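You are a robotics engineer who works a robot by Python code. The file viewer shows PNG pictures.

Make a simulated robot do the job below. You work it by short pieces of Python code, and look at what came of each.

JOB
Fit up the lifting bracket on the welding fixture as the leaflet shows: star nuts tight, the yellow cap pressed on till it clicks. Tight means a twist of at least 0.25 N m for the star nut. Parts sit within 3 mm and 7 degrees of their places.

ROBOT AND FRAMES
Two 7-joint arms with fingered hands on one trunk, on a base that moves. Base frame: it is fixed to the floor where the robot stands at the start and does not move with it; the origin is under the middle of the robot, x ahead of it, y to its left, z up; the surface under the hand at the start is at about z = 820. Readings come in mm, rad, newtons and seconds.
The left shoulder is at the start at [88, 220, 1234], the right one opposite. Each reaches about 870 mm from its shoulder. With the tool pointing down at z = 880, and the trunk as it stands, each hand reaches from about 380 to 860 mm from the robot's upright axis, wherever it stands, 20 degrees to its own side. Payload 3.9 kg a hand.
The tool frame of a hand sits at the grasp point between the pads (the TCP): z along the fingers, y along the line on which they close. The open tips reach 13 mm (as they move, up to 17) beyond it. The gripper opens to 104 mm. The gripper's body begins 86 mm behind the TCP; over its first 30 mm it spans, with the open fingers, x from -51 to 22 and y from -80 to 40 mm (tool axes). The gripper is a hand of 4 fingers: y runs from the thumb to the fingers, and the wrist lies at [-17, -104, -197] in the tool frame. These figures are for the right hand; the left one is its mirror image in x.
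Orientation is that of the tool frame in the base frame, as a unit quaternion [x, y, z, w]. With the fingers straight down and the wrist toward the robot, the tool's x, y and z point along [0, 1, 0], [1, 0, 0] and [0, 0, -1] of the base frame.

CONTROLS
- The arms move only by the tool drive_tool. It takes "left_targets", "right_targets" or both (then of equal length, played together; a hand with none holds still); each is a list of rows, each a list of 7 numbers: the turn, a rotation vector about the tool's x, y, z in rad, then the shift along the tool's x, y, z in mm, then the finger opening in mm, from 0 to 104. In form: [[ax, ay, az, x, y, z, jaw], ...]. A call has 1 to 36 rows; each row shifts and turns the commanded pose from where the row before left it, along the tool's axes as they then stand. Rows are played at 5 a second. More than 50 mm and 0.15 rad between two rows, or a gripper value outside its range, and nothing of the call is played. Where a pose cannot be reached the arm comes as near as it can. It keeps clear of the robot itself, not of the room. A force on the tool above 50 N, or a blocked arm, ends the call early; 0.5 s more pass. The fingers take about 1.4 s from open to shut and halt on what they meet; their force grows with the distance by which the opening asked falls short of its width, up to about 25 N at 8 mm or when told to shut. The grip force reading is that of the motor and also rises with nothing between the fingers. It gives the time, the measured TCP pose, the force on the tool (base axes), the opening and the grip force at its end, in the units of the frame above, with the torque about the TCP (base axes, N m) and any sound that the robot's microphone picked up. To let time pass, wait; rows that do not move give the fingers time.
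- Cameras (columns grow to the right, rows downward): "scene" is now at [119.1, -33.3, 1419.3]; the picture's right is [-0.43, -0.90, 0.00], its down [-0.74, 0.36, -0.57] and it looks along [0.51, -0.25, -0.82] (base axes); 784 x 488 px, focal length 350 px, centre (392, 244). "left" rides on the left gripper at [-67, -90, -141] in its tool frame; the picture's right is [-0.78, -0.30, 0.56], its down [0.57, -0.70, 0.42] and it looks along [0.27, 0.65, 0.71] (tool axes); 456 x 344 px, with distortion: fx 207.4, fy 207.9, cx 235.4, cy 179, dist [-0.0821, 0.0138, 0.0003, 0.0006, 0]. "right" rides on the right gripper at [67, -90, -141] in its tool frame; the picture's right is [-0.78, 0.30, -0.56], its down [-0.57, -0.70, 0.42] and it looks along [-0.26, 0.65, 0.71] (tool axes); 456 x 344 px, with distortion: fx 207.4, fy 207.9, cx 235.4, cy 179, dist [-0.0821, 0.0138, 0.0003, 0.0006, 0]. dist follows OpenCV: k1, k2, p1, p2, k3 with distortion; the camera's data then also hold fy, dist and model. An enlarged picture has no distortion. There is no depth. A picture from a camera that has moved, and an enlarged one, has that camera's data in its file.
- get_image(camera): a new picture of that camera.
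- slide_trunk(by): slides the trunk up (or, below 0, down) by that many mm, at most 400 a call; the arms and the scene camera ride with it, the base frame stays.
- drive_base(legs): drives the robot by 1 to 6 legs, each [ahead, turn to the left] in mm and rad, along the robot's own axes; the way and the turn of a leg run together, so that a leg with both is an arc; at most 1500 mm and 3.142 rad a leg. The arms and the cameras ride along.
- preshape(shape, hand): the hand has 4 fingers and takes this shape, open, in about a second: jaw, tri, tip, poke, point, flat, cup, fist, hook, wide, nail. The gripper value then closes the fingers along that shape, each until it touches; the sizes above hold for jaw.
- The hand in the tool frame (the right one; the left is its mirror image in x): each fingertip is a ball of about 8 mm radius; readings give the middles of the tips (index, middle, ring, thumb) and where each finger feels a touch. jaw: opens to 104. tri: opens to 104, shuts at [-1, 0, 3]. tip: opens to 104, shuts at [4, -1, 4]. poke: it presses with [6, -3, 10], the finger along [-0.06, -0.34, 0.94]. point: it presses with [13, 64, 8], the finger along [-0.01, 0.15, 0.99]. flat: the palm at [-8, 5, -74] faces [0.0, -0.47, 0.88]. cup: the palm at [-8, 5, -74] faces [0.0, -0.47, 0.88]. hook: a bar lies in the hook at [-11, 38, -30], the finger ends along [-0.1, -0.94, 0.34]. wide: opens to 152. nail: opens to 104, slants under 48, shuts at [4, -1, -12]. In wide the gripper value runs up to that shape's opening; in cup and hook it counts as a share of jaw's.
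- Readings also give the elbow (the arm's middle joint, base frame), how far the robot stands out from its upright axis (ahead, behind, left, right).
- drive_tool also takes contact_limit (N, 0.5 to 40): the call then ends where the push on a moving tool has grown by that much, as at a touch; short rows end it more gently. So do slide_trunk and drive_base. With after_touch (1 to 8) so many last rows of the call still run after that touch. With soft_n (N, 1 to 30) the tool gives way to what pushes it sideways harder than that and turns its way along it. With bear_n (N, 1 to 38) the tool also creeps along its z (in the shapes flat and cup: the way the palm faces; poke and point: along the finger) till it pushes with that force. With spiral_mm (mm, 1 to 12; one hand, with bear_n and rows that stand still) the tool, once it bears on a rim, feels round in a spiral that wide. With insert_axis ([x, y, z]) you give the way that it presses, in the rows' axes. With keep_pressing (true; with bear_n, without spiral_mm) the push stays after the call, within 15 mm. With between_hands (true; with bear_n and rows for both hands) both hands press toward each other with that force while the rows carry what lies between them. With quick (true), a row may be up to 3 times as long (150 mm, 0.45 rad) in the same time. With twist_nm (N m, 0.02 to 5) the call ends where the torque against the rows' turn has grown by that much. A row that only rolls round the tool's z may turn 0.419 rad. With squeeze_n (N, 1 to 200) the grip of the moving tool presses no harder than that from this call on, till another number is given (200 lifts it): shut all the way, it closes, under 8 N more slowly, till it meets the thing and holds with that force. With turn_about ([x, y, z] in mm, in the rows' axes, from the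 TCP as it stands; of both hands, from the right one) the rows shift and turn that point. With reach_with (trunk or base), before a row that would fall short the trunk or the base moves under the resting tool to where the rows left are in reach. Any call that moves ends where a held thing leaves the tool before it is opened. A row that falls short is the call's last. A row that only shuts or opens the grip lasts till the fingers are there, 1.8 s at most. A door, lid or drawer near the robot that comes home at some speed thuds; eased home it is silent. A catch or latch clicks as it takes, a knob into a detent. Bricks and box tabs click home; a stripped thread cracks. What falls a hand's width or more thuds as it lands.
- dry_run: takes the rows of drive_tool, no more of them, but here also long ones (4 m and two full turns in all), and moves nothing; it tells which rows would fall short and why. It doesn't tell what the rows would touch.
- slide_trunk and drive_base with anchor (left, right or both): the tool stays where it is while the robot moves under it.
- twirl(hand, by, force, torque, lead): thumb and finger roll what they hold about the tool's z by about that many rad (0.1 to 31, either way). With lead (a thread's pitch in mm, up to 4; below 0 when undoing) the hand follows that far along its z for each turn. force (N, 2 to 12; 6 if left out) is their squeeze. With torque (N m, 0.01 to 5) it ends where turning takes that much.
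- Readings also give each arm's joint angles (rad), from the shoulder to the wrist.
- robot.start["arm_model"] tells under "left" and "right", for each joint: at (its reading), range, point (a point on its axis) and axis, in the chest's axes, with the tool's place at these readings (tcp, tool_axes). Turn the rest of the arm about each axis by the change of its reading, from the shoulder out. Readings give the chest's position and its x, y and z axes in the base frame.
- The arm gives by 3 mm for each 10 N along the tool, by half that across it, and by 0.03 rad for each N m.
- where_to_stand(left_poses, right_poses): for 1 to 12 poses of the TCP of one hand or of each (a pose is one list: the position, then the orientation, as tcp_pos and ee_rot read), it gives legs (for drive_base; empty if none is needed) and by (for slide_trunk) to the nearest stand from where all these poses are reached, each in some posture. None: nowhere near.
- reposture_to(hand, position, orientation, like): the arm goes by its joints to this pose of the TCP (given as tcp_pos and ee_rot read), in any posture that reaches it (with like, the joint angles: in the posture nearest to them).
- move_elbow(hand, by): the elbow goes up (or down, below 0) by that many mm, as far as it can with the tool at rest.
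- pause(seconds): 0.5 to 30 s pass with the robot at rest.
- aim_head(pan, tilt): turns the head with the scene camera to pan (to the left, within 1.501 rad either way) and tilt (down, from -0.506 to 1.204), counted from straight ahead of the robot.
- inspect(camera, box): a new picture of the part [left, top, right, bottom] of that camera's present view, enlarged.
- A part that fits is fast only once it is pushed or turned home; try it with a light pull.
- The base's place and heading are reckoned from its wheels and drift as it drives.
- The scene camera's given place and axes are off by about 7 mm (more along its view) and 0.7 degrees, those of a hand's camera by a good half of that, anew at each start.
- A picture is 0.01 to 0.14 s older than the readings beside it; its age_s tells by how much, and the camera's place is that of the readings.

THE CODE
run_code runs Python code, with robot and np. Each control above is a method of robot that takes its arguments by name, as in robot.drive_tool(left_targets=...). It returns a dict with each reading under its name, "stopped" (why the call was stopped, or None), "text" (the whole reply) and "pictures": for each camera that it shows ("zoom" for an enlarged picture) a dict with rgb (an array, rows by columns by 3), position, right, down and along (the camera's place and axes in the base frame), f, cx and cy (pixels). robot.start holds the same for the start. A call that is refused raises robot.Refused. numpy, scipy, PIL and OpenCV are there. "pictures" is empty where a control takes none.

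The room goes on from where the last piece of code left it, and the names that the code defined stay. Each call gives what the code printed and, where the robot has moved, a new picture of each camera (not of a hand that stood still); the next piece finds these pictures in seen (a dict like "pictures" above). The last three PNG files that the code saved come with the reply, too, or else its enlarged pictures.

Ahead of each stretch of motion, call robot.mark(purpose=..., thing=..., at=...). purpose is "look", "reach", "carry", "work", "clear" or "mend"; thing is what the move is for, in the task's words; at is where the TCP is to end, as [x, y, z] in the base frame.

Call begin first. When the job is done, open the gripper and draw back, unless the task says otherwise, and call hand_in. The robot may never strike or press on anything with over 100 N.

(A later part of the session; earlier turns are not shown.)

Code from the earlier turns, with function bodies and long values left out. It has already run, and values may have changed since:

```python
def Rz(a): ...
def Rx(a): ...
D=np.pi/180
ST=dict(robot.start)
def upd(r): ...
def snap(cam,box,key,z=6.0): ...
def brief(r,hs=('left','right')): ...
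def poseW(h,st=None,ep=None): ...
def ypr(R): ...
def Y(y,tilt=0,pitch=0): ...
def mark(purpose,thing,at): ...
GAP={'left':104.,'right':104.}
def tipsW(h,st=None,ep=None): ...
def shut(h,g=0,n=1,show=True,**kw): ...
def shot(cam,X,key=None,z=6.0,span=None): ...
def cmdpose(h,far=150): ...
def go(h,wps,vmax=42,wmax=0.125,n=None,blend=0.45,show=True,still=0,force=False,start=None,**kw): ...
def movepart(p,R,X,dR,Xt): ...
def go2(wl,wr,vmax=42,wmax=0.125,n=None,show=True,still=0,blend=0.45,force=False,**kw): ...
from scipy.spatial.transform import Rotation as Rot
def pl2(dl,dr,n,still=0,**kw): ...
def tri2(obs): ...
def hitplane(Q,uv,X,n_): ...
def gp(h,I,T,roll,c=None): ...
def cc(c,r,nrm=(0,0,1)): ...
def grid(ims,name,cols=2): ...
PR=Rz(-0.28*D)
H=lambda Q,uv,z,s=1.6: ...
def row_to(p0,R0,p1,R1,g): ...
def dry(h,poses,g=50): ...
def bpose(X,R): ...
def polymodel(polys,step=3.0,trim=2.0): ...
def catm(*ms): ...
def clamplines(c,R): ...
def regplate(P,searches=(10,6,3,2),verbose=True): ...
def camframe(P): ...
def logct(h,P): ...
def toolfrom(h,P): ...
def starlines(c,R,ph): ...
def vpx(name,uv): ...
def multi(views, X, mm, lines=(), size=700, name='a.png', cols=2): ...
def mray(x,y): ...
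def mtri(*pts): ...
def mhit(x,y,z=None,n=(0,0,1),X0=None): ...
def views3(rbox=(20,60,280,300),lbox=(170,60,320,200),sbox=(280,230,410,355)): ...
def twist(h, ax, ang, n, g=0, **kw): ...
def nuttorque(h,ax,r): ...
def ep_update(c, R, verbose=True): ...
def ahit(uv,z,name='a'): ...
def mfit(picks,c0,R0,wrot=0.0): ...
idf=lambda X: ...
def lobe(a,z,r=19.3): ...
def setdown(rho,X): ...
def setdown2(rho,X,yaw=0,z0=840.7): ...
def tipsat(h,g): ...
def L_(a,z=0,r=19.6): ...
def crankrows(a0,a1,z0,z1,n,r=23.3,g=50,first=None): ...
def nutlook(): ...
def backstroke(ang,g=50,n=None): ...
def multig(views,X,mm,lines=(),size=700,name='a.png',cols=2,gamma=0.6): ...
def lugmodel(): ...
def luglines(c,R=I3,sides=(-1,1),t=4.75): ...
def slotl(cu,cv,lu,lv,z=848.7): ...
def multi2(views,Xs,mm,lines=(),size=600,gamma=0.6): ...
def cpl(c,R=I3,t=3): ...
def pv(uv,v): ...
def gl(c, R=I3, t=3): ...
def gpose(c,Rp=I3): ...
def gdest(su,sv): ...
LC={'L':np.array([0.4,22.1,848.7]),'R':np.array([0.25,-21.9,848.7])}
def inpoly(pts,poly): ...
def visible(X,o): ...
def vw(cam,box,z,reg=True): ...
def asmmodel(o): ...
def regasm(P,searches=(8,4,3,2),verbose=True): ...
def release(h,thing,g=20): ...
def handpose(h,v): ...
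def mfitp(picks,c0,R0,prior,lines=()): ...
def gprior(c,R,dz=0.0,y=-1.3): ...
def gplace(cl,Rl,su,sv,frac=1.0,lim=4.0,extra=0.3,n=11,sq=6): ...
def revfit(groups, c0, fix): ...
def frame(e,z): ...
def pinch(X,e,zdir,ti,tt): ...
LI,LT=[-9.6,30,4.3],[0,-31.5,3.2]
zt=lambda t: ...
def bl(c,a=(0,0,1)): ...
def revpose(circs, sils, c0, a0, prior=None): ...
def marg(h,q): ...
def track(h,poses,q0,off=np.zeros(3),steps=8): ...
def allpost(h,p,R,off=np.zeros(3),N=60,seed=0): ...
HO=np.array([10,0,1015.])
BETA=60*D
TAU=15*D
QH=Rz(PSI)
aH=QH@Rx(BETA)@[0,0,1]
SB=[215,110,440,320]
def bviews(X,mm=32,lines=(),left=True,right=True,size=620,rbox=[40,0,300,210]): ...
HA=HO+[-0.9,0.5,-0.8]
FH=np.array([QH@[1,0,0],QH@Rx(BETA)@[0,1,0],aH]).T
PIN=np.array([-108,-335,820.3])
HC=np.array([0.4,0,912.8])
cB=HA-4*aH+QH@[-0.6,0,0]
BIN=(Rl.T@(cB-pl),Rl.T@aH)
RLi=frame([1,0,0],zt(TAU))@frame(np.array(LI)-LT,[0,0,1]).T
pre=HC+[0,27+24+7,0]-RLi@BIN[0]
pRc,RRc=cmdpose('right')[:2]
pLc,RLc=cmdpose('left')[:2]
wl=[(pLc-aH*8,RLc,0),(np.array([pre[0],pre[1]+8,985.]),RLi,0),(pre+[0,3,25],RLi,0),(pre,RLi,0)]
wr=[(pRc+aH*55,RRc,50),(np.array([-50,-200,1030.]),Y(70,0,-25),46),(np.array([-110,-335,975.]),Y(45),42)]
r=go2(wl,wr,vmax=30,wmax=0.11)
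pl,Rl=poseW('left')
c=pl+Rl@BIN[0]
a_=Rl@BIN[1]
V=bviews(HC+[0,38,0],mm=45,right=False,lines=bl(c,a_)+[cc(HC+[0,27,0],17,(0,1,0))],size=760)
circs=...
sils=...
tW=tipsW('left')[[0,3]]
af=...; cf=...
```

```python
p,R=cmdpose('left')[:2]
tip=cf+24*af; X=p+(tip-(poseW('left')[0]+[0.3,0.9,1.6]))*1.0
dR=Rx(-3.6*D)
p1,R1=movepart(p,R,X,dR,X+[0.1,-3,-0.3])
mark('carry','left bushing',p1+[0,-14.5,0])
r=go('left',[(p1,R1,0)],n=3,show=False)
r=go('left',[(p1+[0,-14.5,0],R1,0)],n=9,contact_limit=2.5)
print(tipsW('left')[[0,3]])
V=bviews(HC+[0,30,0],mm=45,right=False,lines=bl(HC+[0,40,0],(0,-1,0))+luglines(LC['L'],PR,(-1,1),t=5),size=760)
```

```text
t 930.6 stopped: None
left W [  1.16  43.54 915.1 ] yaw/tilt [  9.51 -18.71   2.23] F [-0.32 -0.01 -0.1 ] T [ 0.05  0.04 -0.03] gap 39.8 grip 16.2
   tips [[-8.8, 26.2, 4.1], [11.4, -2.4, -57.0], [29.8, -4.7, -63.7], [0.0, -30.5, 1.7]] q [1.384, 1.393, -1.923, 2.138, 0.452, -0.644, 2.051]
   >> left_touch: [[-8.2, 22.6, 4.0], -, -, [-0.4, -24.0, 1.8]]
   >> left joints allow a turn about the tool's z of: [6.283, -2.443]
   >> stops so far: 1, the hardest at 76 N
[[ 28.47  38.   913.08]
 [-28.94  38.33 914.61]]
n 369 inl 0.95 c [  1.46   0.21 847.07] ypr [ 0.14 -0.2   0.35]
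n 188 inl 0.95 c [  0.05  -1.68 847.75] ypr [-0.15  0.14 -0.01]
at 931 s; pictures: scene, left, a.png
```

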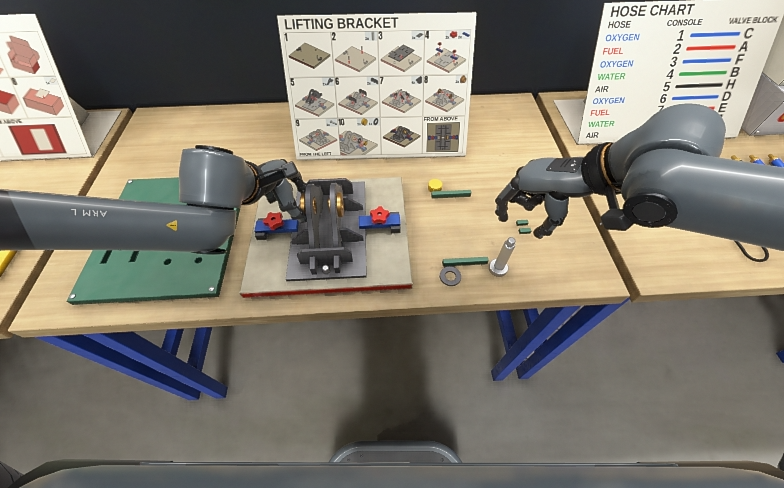

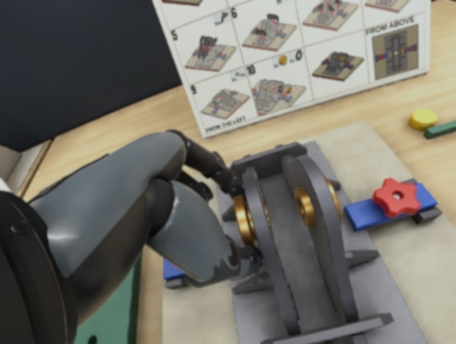

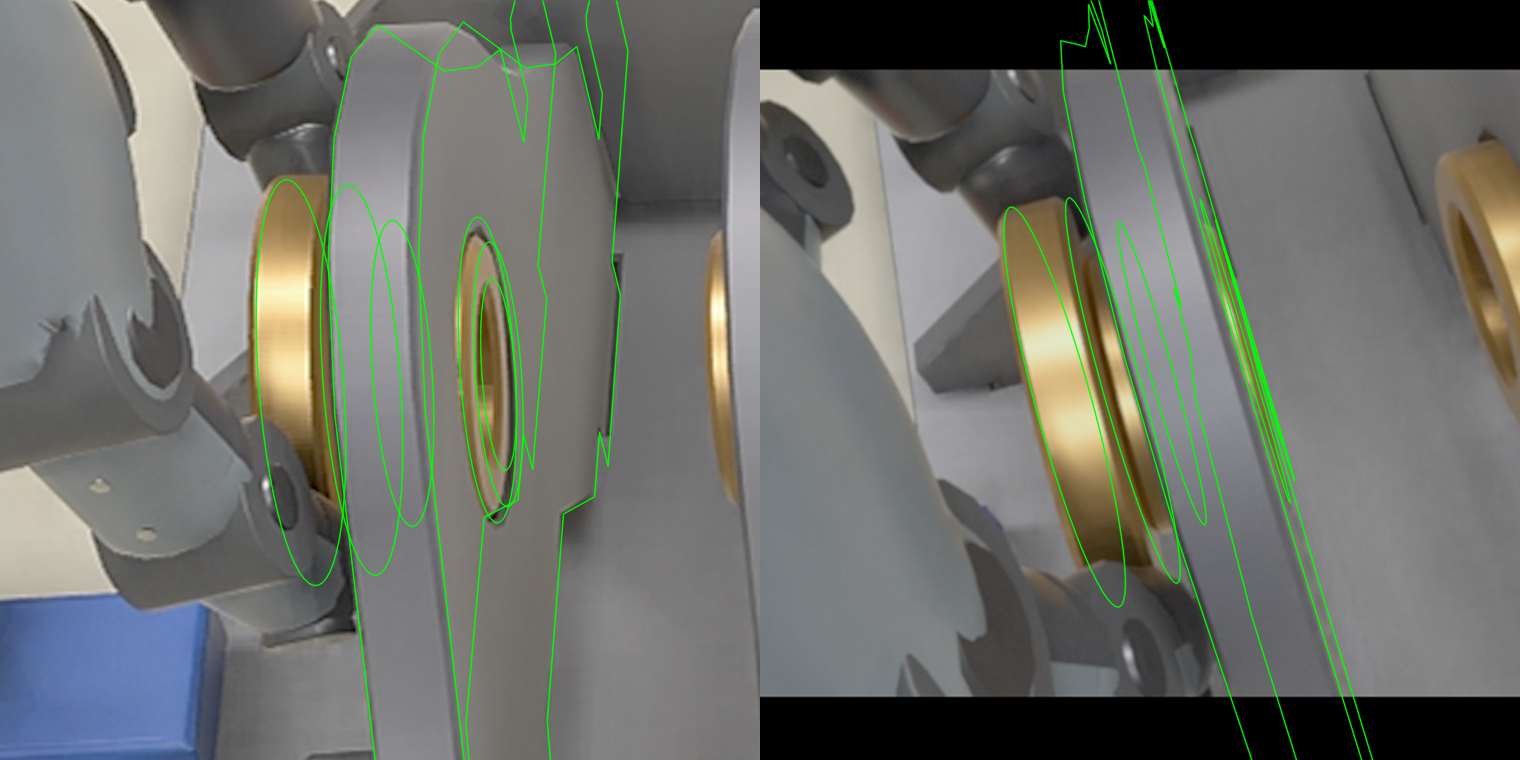

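```python
p,R=cmdpose('left')[:2]
mark('work','left bushing',p+[0,2,0])
r=shut('left',0,n=1,squeeze_n=3,show=False); assert not r['stopped']
r=shut('left',58,n=1,show=False); assert not r['stopped']
LI24,LT24=[-8.4,19.1,3.9],[-0.5,-20.5,3.1]
pb,Rb=pinch(HC+[0,54,1.0],[1,0,0],zt(22*D),LI24,LT24)
r=go('left',[(pb,Rb,58),(pb,Rb,24)],vmax=8,blend=0.2,show=False); print(r['stopped'],r['left_finger_gap'],tipsW('left')[[0,3]])
V=bviews(HC+[0,36,0],mm=45,right=False,lines=bl(HC+[0,40,0],(0,-1,0))+luglines(LC['L'],PR,(-1,1),t=5),size=760)
```

```text
None 25.6 [[ 20.63  54.38 914.03]
 [-19.52  54.34 914.29]]
n 383 inl 0.90 c [  1.21   0.34 847.26] ypr [ 0.14 -0.12  0.13]
n 221 inl 0.93 c [  0.3   -1.33 848.  ] ypr [ 0.12 -0.27 -0.26]
at 936 s; pictures: scene, left, a.png
```

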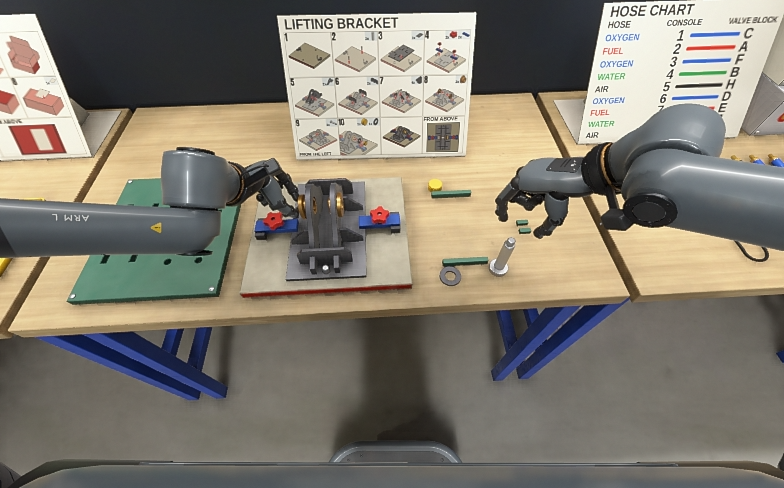

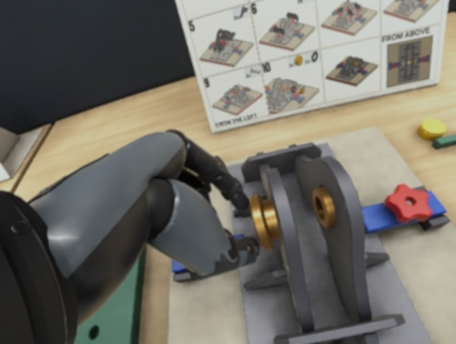

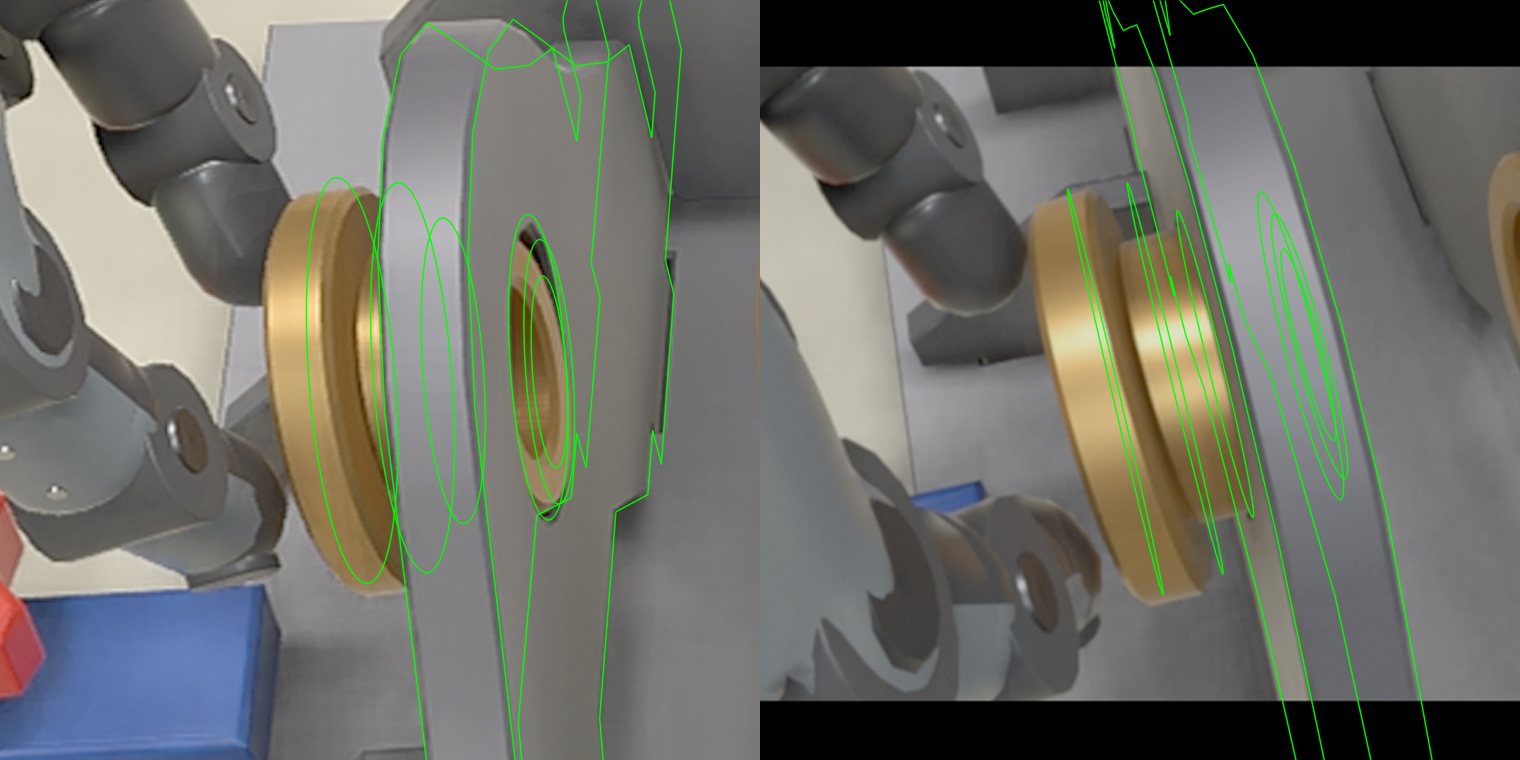

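```python
p,R=cmdpose('left')[:2]
mark('work','left bushing',p+[0,-14,1])
r=go('left',[(p+[-0.4,-4,2],R,24),(p+[-0.4,-14,2],R,24)],n=11,contact_limit=5,still=2)
print(tipsW('left')[[0,3]])
V=bviews(HC+[0,30,0],mm=45,right=False,lines=bl(HC+[0,35,0],(0,-1,0))+luglines(LC['L'],PR,(-1,1),t=5),size=760)
```

```text
t 939.0 stopped: None
left W [ -0.82  45.35 917.5 ] yaw/tilt [ 12.11 -21.63   3.68] F [ 0.38  0.68 -0.4 ] T [ 0.   -0.01 -0.02] gap 26.3 grip 0.0
   tips [[-7.8, 19.0, 4.0], [11.1, -3.0, -46.5], [29.9, -6.4, -53.8], [-0.1, -20.4, 3.2]] q [1.353, 1.422, -1.897, 2.143, 0.456, -0.611, 2.087]
   >> left_mean force: [0.8, 0.79, 0.55]
   >> left_touch: [[-13.0, 19.1, 12.1], -, -, -]
   >> right_mean force: [0.3, 0.0, -0.22]
   >> left joints allow a turn about the tool's z of: [6.283, -2.443]
   >> stops so far: 1, the hardest at 76 N
[[ 19.39  40.3  915.53]
 [-20.76  40.26 915.79]]
n 343 inl 0.92 c [  1.27   0.29 847.12] ypr [ 0.13 -0.14  0.12]
n 257 inl 0.93 c [  1.04  -0.51 848.67] ypr [-0.01 -0.28 -0.28]
at 939 s; pictures: scene, left, a.png
```

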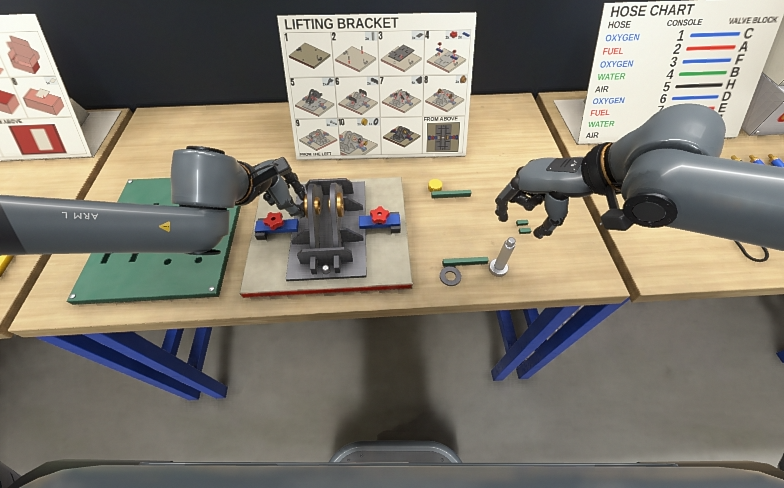

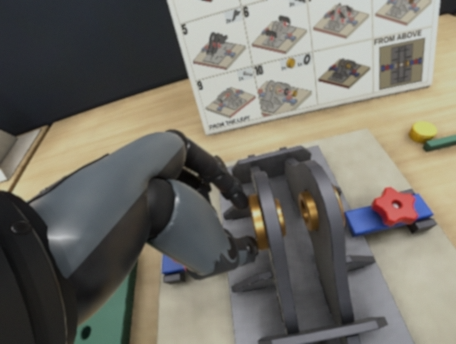

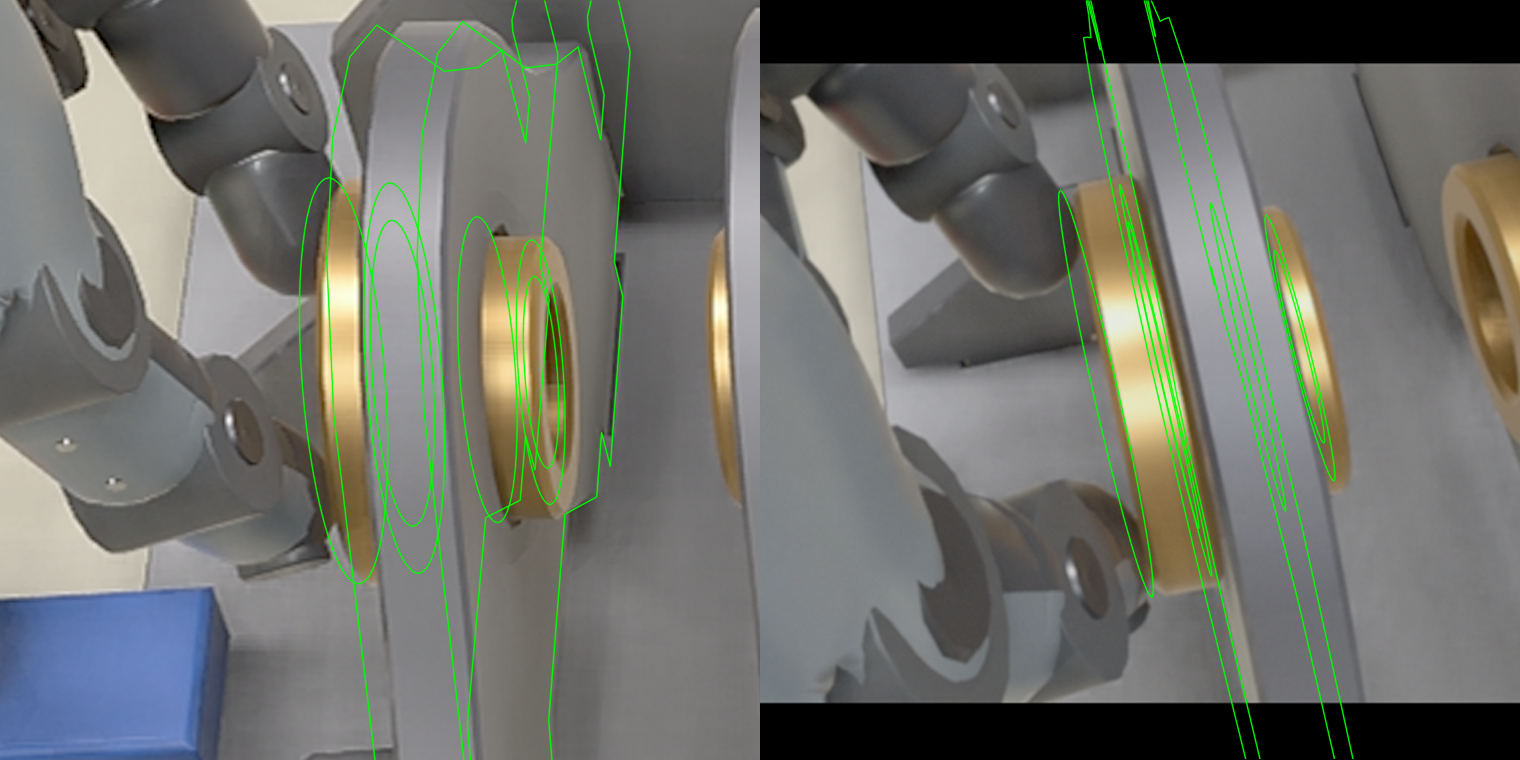

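```python
Xp=PIN+[0,0,52]
V=[(snap('right',[140,195,250,285],'pr',z=6),idf,idf),(shot('scene',Xp,z=6),idf,idf)]
def pl_(c,a=(0,0,1),L=88,T=103):
    a=np.array(a,float); c=np.array(c,float)
    return [cc(c+a*1,18,a),cc(c+a*9,18,a),cc(c+a*10,10,a),cc(c+a*(L-1),10,a),cc(c+a*T,6,a)]
multig(V,Xp,60,lines=[],size=950,cols=2,gamma=1.0)
```

```text
at 939 s; pictures: a.png
```

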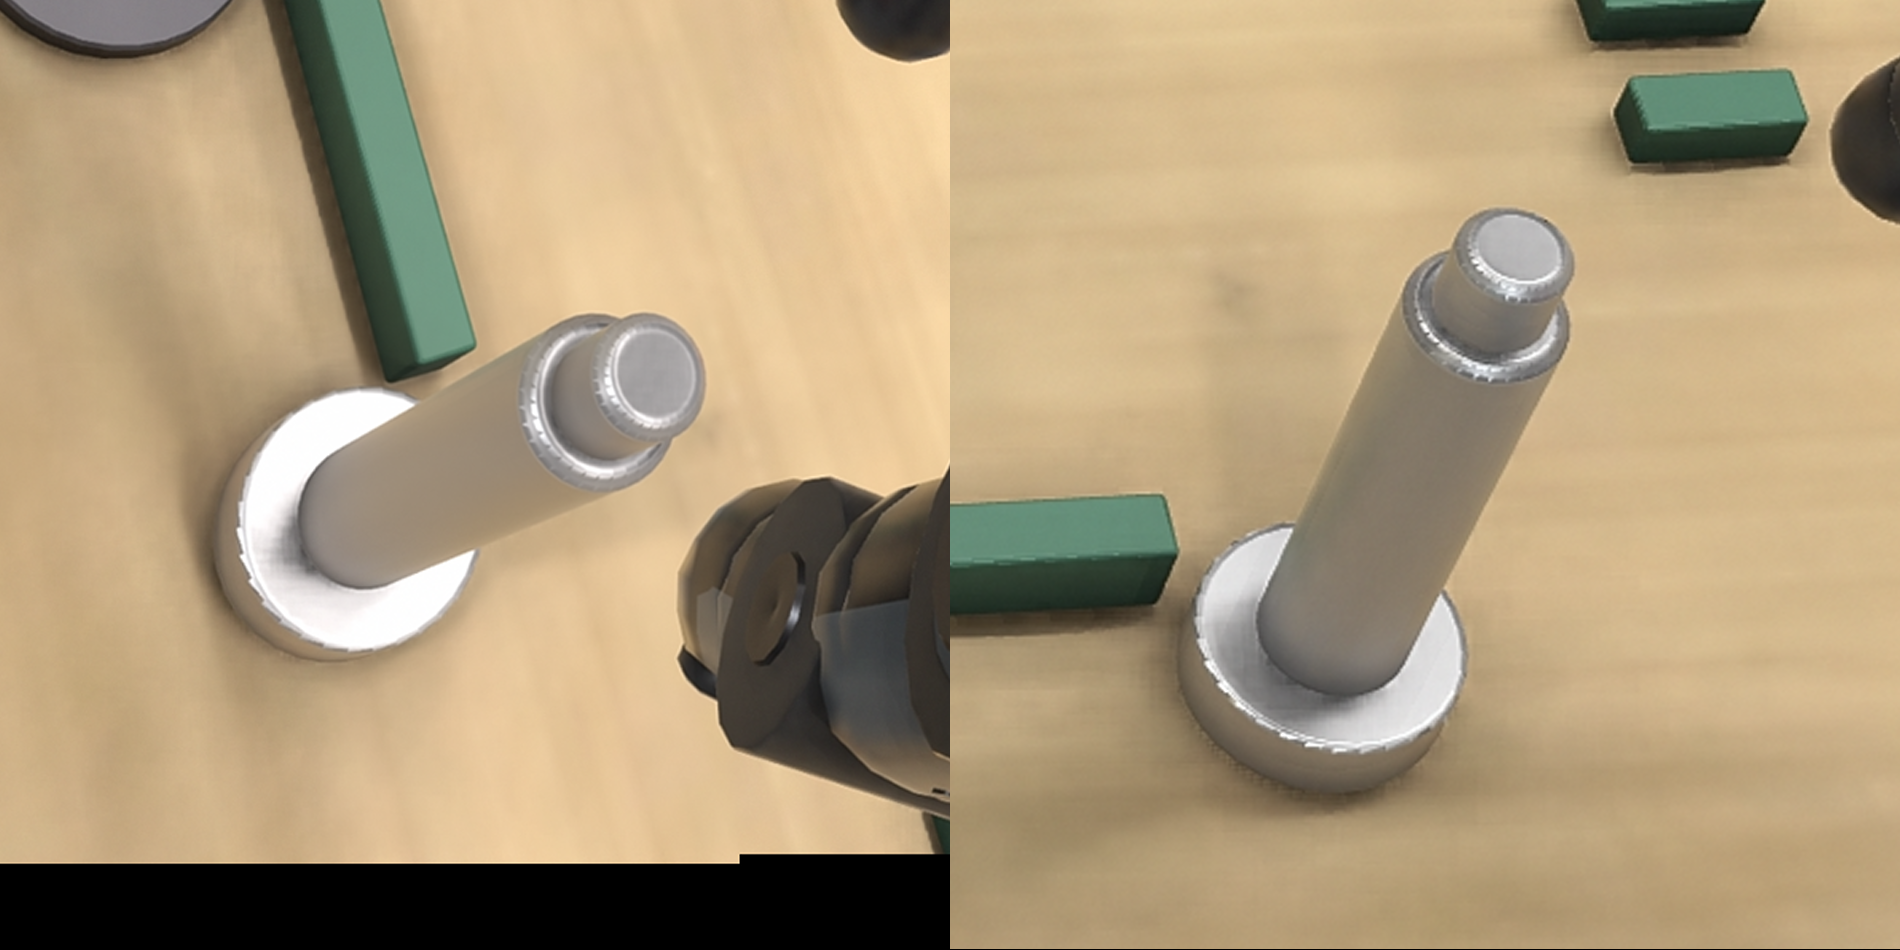

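```python
gR={'bot':(18,821,[(216,540),(230,600),(270,642),(330,661)]),
 'htop':(17,830,[(248,490),(280,425),(350,391),(410,400),(250,555),(290,622),(360,648),(430,618),(472,556)]),
 'base':(10,830,[(300,520),(315,565),(360,589),(315,470)]),
 'sh':(10,907,[(522,400),(545,338),(595,314),(545,465),(600,492),(648,470)]),
 'top':(5,921,[(615,380),(630,338),(665,330),(695,370),(685,412),(650,422)])}
gS={'bot':(18,821,[(1180,670),(1215,742),(1280,782),(1350,791),(1420,755)]),
 'htop':(17,830,[(1198,600),(1230,550),(1280,526),(1210,665),(1270,720),(1350,743),(1425,722),(1461,665),(1445,600)]),
 'base':(10,830,[(1258,620),(1285,675),(1340,695),(1395,678)]),
 'sh':(10,907,[(1403,300),(1425,262),(1425,350),(1485,384),(1548,368),(1570,330)]),
 'top':(5,921,[(1476,245),(1490,220),(1525,218),(1558,245),(1552,275),(1515,281)])}
x=revfit(gR,PIN[:2],{'bot':821.3,'base':('htop',0)})
x=revfit(gS,PIN[:2],{'bot':821.3,'base':('htop',0)})
gB={k:(gR[k][0],gR[k][1],gR[k][2]+gS[k][2]) for k in gR}
x=revfit(gB,PIN[:2],{'base':('htop',0)})
print(mtri((655,375),(1517,248)))
```

```text
axis [-106.7 -333.4] {'bot': [18.0, 821.3], 'htop': [17.2, 831.4], 'base': [9.7, 831.4], 'sh': [9.8, 906.9], 'top': [5.0, 920.7]} rms 0.18
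axis [-107.6 -332.9] {'bot': [17.3, 821.3], 'htop': [17.1, 833.2], 'base': [9.7, 833.2], 'sh': [9.9, 907.8], 'top': [4.9, 921.7]} rms 0.21
axis [-106.9 -333.4] {'bot': [17.6, 820.5], 'htop': [17.2, 831.9], 'base': [9.7, 831.9], 'sh': [9.8, 906.8], 'top': [5.0, 920.7]} rms 0.22
(array([-106.89, -333.41,  920.74]), array([0.03, 0.03]))
at 939 s; pictures: none, as the robot has not moved
```

```python
PIN=np.array([-106.8,-333.4,820.3])
RIp,RTp=[8.1,15,4.3],[0,-17,3.2]
pkP=pinch(PIN+[0,0,68],Rz(59*D)@[1,0,0],[0,0,-1],RIp,RTp); print(pkP[0],ypr(pkP[1]))
BP=45*D; QP=Rz(12*D); aP=QP@Rx(BP)@[0,0,1]; PP=np.array([10,20,1005.])
DEL=2.5*D
def leftpin(P,a,zdir):
    # tool pose with the pin's point s=20.3 at P, pin axis a, fingers along zdir
    a=np.array(a,float); z=np.array(zdir,float); z=z-(z@a)*a; z/=np.linalg.norm(z)
    R=np.array([-a,np.cross(z,-a),z]).T@Rz(-DEL)
    return np.array(P,float)-R@[0,0,3.6],R
pLp,RLp=leftpin(PP,aP,QP@zt(np.pi/2-BP)); print(ypr(RLp),RLp.T@aP)
p,R=cmdpose('left')[:2]
mark('clear','left bushing',p+[0,12,3])
r=go('left',[(p+[0,6,0],R,24)],n=4,show=False)
pw=pLp-RLp[:,2]*55
wl=[(p+[0,25,25],R,30),(np.array([0,72,1010.]),Y(14,-35,2),45),(pw,RLp,60)]
wr=[(pkP[0]+[0,0,45],pkP[1],40),(pkP[0],pkP[1],40)]
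mark('reach','pin',pkP[0])
r=go2(wl,wr,vmax=22,wmax=0.11)
print(tipsW('right')[[0,3]],tipsW('right')[[0,3]].mean(0))
V=[vw('scene',SB,6)]
multig(V,HC,60,lines=bl(HC+[0,35,0],(0,-1,0))+bl(HC+[0,-35,0],(0,1,0))+luglines(LC['L'],PR,(-1,1),t=5)+luglines(LC['R'],PR,(-1,1),t=5),size=900,cols=1,name='b.png')
V=[(shot('right',PIN+[0,0,60],z=3),idf,idf),(shot('scene',PIN+[0,0,55],z=6),idf,idf)]
multig(V,PIN+[0,0,60],60,lines=pl_(PIN,L=88,T=100.5),size=700,cols=2,gamma=1.0)
```

```text
[-103.3  -335.68  892.05] [44.8   0.47 -1.85]
[ 15.53 -44.95   2.5 ] [-1.   -0.04  0.  ]
t 942.5 stopped: None
left W [   1.07   62.46 1048.8 ] yaw/tilt [ 15.46 -44.67   2.55] F [-0.25  0.65 -0.4 ] T [ 0.    0.   -0.01] gap 56.8 grip 0.0
   tips [[-10.0, 36.2, 4.1], [11.1, -3.0, -46.5], [29.9, -6.4, -53.8], [-0.1, -38.3, 2.2]] q [1.311, 1.766, -1.723, 2.278, 0.442, -0.279, 2.272]
right W [-102.74 -335.85  892.4 ] yaw/tilt [44.92  0.59 -1.53] F [ 0.15  0.17 -0.1 ] T [ 0.01 -0.01 -0.01] gap 39.7 grip 0.2
   tips [[8.7, 26.8, 4.1], [-10.2, -4.7, -46.5], [-29.6, -6.8, -54.0], [0.1, -28.4, 3.5]] q [0.599, 1.524, -1.056, 2.262, 1.145, -0.525, 0.18]
   >> left joints allow a turn about the tool's z of: [0.0, -2.618]
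   >> right joints allow a turn about the tool's z of: [2.443, -3.316]
   >> stops so far: 1, the hardest at 76 N
[[ -89.86 -310.67  889.11]
 [-122.88 -355.73  888.14]] [-106.37 -333.2   888.63]
n 399 inl 0.93 c [  1.4    0.33 847.11] ypr [ 0.14 -0.11  0.16]
at 943 s; pictures: scene, right, left, b.png, a.png
```

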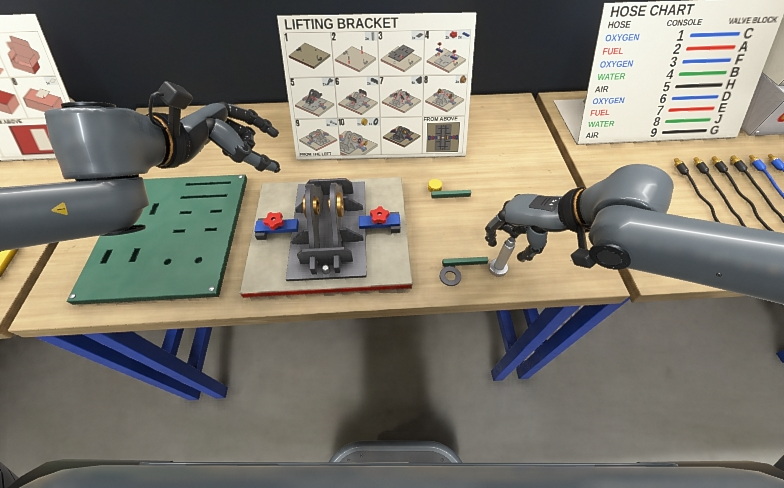

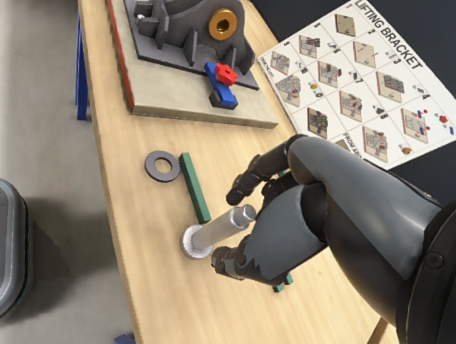

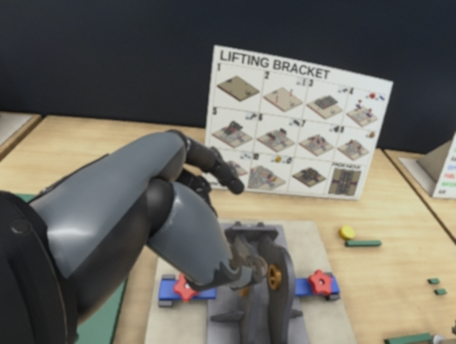

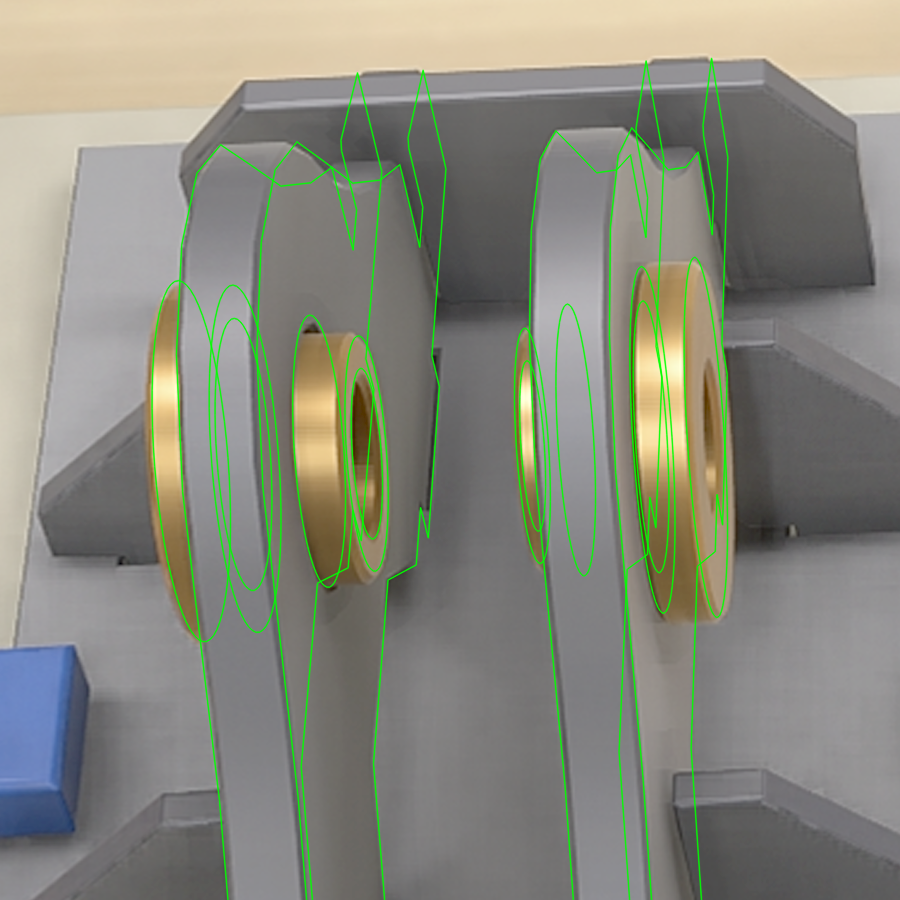

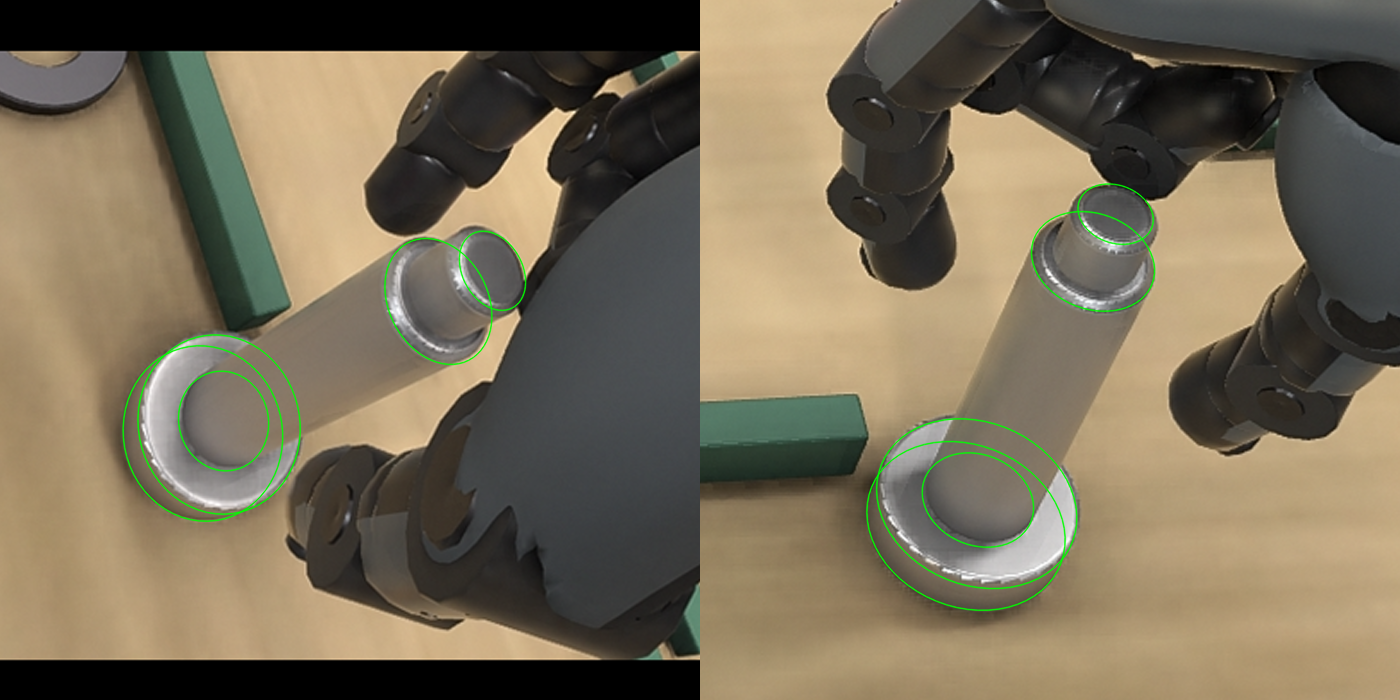

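```python
def pl_(c,a=(0,0,1)):
    a=np.array(a,float); c=np.array(c,float)
    return [cc(c+a*1,18,a),cc(c+a*11,18,a),cc(c+a*12,10,a),cc(c+a*87,10,a),cc(c+a*100.5,5,a)]
r=shut('right',0,n=5,squeeze_n=17)
print(tipsW('right')[[0,3]],tipsW('right')[[0,3]].mean(0))
r=upd(robot.preshape(shape='tri',hand='left')); GAP['left']=104; brief(r,('left',))
V=[(shot('right',PIN+[0,0,60],z=3),idf,idf),(shot('scene',PIN+[0,0,55],z=6),idf,idf)]
multig(V,PIN+[0,0,60],60,lines=pl_(PIN),size=700,cols=2,gamma=1.0)
```

```text
t 944.9 stopped: None
right W [-102.54 -336.1   891.9 ] yaw/tilt [44.92  0.59 -1.53] F [ 0.17 -0.15 -0.6 ] T [-0.01 -0.04  0.02] gap 13.6 grip 17.4
   tips [[7.8, 13.0, 3.8], [-11.2, -2.6, -56.1], [-30.3, -5.9, -62.6], [-2.1, -15.1, 1.7]] q [0.599, 1.524, -1.056, 2.26, 1.143, -0.525, 0.18]
   >> left_mean force: [0.09, -0.02, 0.07]
   >> right_mean force: [0.0, 0.14, 0.02]
   >> right_touch: [[7.5, 7.6, 3.7], -, -, [0.9, -10.1, 2.4]]
   >> right joints allow a turn about the tool's z of: [2.443, -3.316]
   >> stops so far: 1, the hardest at 76 N
[[ -98.8  -321.3   888.53]
 [-111.73 -348.2   889.78]] [-105.26 -334.75  889.15]
t 945.8 stopped: None
left W [   1.37   62.25 1048.5 ] yaw/tilt [ 15.46 -44.67   2.55] F [-0.27 -0.96  0.6 ] T [-0.01  0.02  0.  ] gap 92.8 grip 0.1
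   tips [[-12.4, 54.9, 4.0], [10.9, 51.8, 3.8], [29.9, -6.4, -53.8], [-0.7, -58.7, 1.2]] q [1.311, 1.765, -1.723, 2.278, 0.442, -0.279, 2.272]
   >> right_touch: [[7.1, 8.2, 4.9], -, -, [1.7, -10.0, 3.4]]
   >> stops so far: 1, the hardest at 76 N
at 946 s; pictures: scene, right, left, a.png
```

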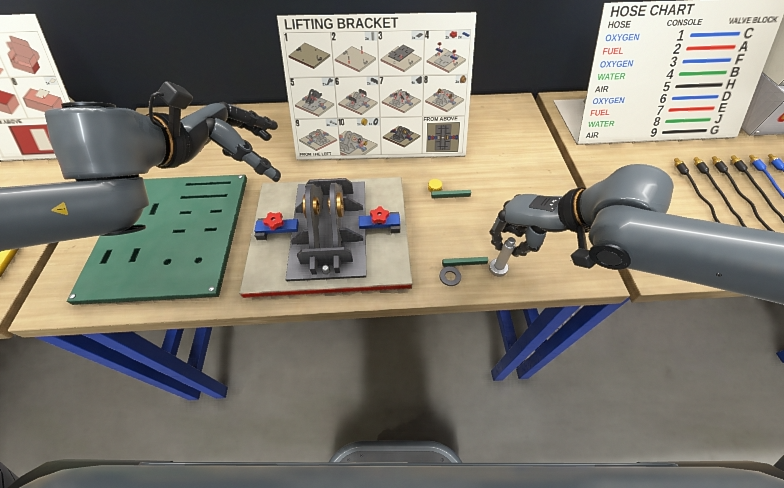

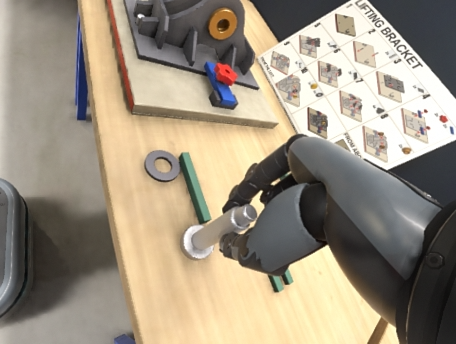

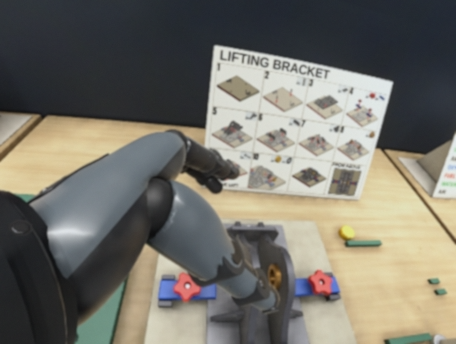

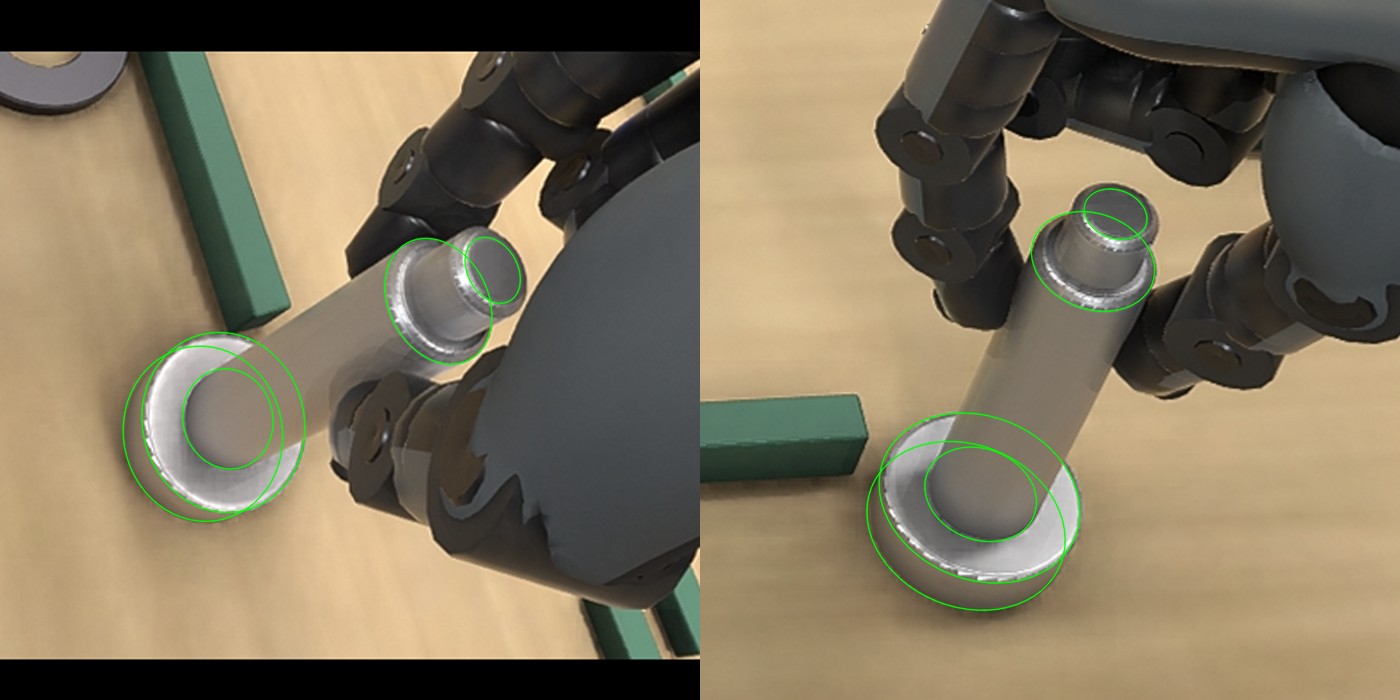

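```python
pr,Rr=poseW('right'); PINR=(Rr.T@(PIN+[0.3,-0.2,0]-pr),Rr.T@[0,0,1.]); print(PINR)
et=np.array([np.sin(18.5*D),np.cos(18.5*D),0])
RRp=frame(QP@Rx(BP)@[0,1,0],-aP)@frame(et,-PINR[1]).T
pRp=PP-20.3*aP-RRp@PINR[0]; print(pRp,ypr(RRp),RRp@PINR[1],aP)
p,R=cmdpose('right')[:2]
Rm=(Rot.from_matrix(R)*Rot.from_rotvec(0.55*Rot.from_matrix(R.T@RRp).as_rotvec())).as_matrix()
wr=[(p+[0,0,55],R,0),(np.array([-45,-170,1045.]),Rm,0),(pRp,RRp,0)]
mark('carry','pin',pRp)
r=go('right',wr,vmax=32,wmax=0.10)
pr,Rr=poseW('right'); c=pr+Rr@PINR[0]; a_=Rr@PINR[1]; print(c,a_,c+20.3*a_)
V=[(shot(c_,c+45*a_,z=z_),idf,idf) for c_,z_ in (('scene',6),('left',3),('right',3))]
multig(V,c+45*a_,62,lines=pl_(c,a_),size=640,cols=3,gamma=0.8)
```

```text
(array([ 3.83, -2.96, 71.69]), array([ 0.01,  0.03, -1.  ]))
[  21.88  -13.47 1042.46] [ 88.74  13.01 -43.47] [ 0.14 -0.67  0.73] [ 0.15 -0.69  0.71]
t 950.4 stopped: None
right W [  21.69  -14.46 1042.2 ] yaw/tilt [ 88.63  12.98 -43.3 ] F [ 0.43  0.27 -3.1 ] T [-0.11 -0.05  0.02] gap 13.7 grip 17.2
   tips [[7.8, 13.0, 3.8], [-10.0, -2.6, -58.1], [-30.1, -4.1, -63.7], [-0.3, -14.3, 3.3]] q [0.99, 0.473, -0.712, 1.311, 2.178, -0.955, -0.937]
   >> right_touch: [[8.6, 7.9, 3.8], -, -, [2.4, -10.0, 3.2]]
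   >> right joints allow a turn about the tool's z of: [0.524, -0.698]
   >> stops so far: 1, the hardest at 76 N
[  6.91  32.92 990.24] [ 0.14 -0.67  0.73] [   9.79   19.33 1005.04]
at 950 s; pictures: scene, right, a.png
```

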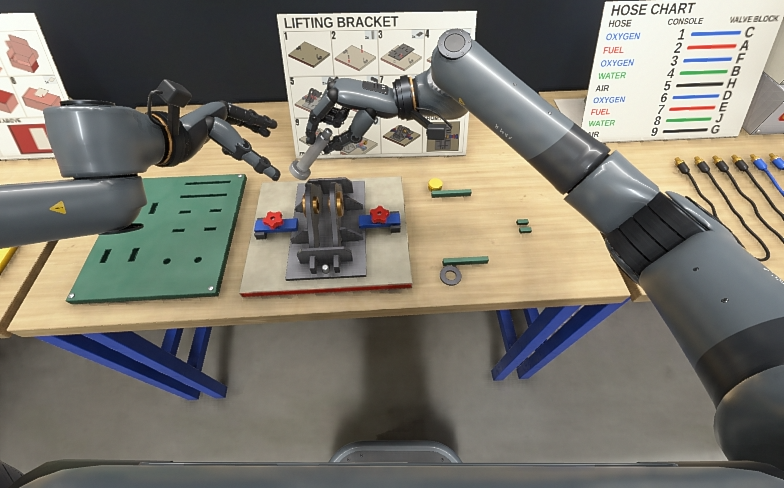

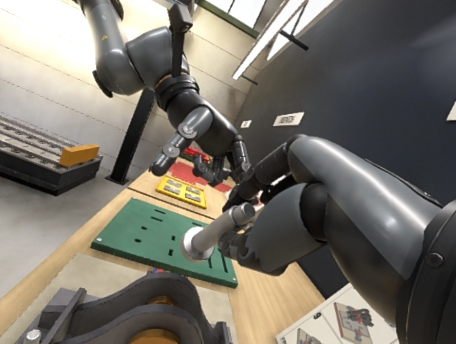

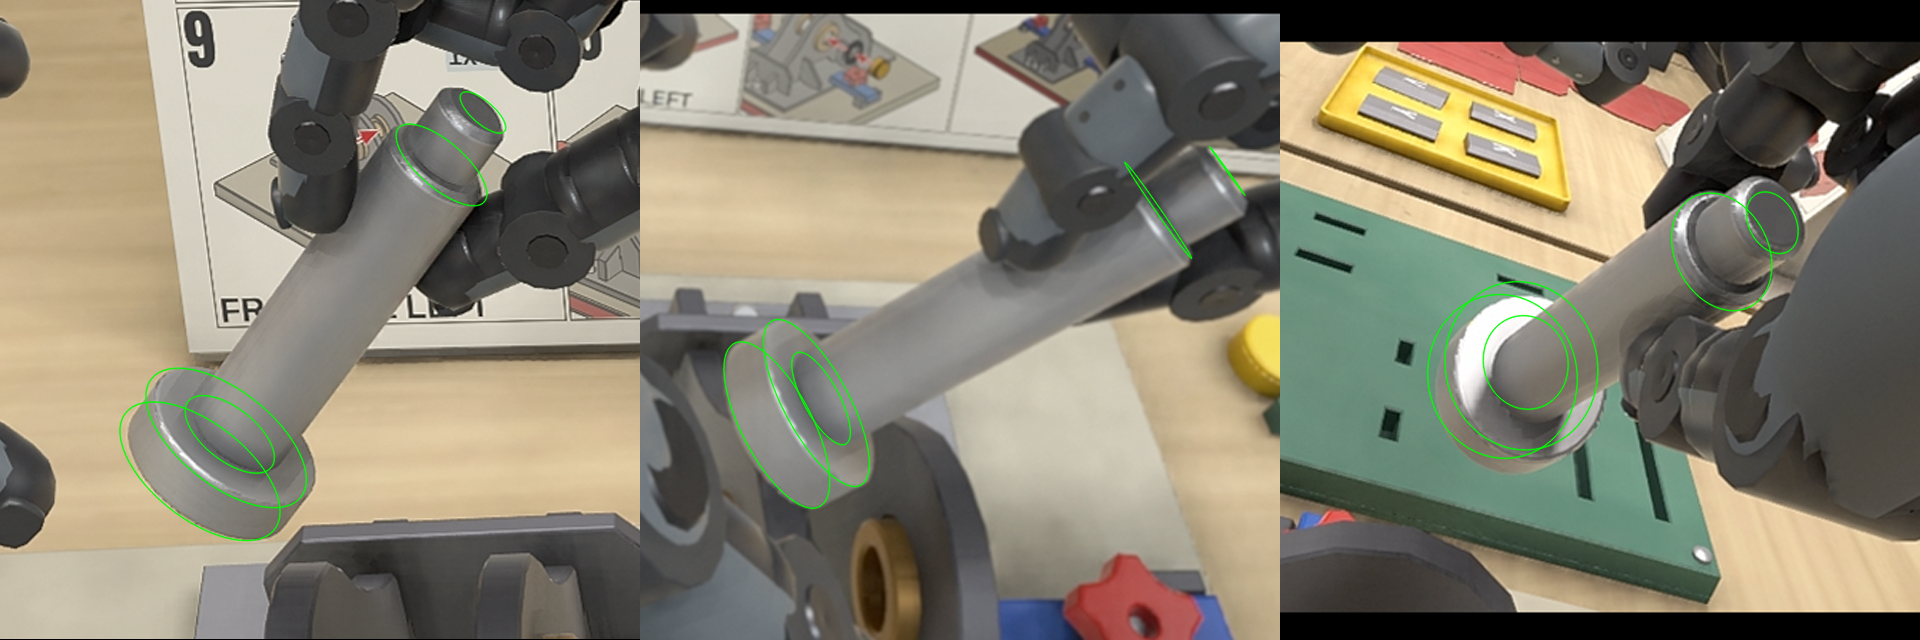

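```python
multig(V,c+45*a_,56,lines=[],size=900,cols=2,gamma=0.9)
```

```text
at 950 s; pictures: a.png
```

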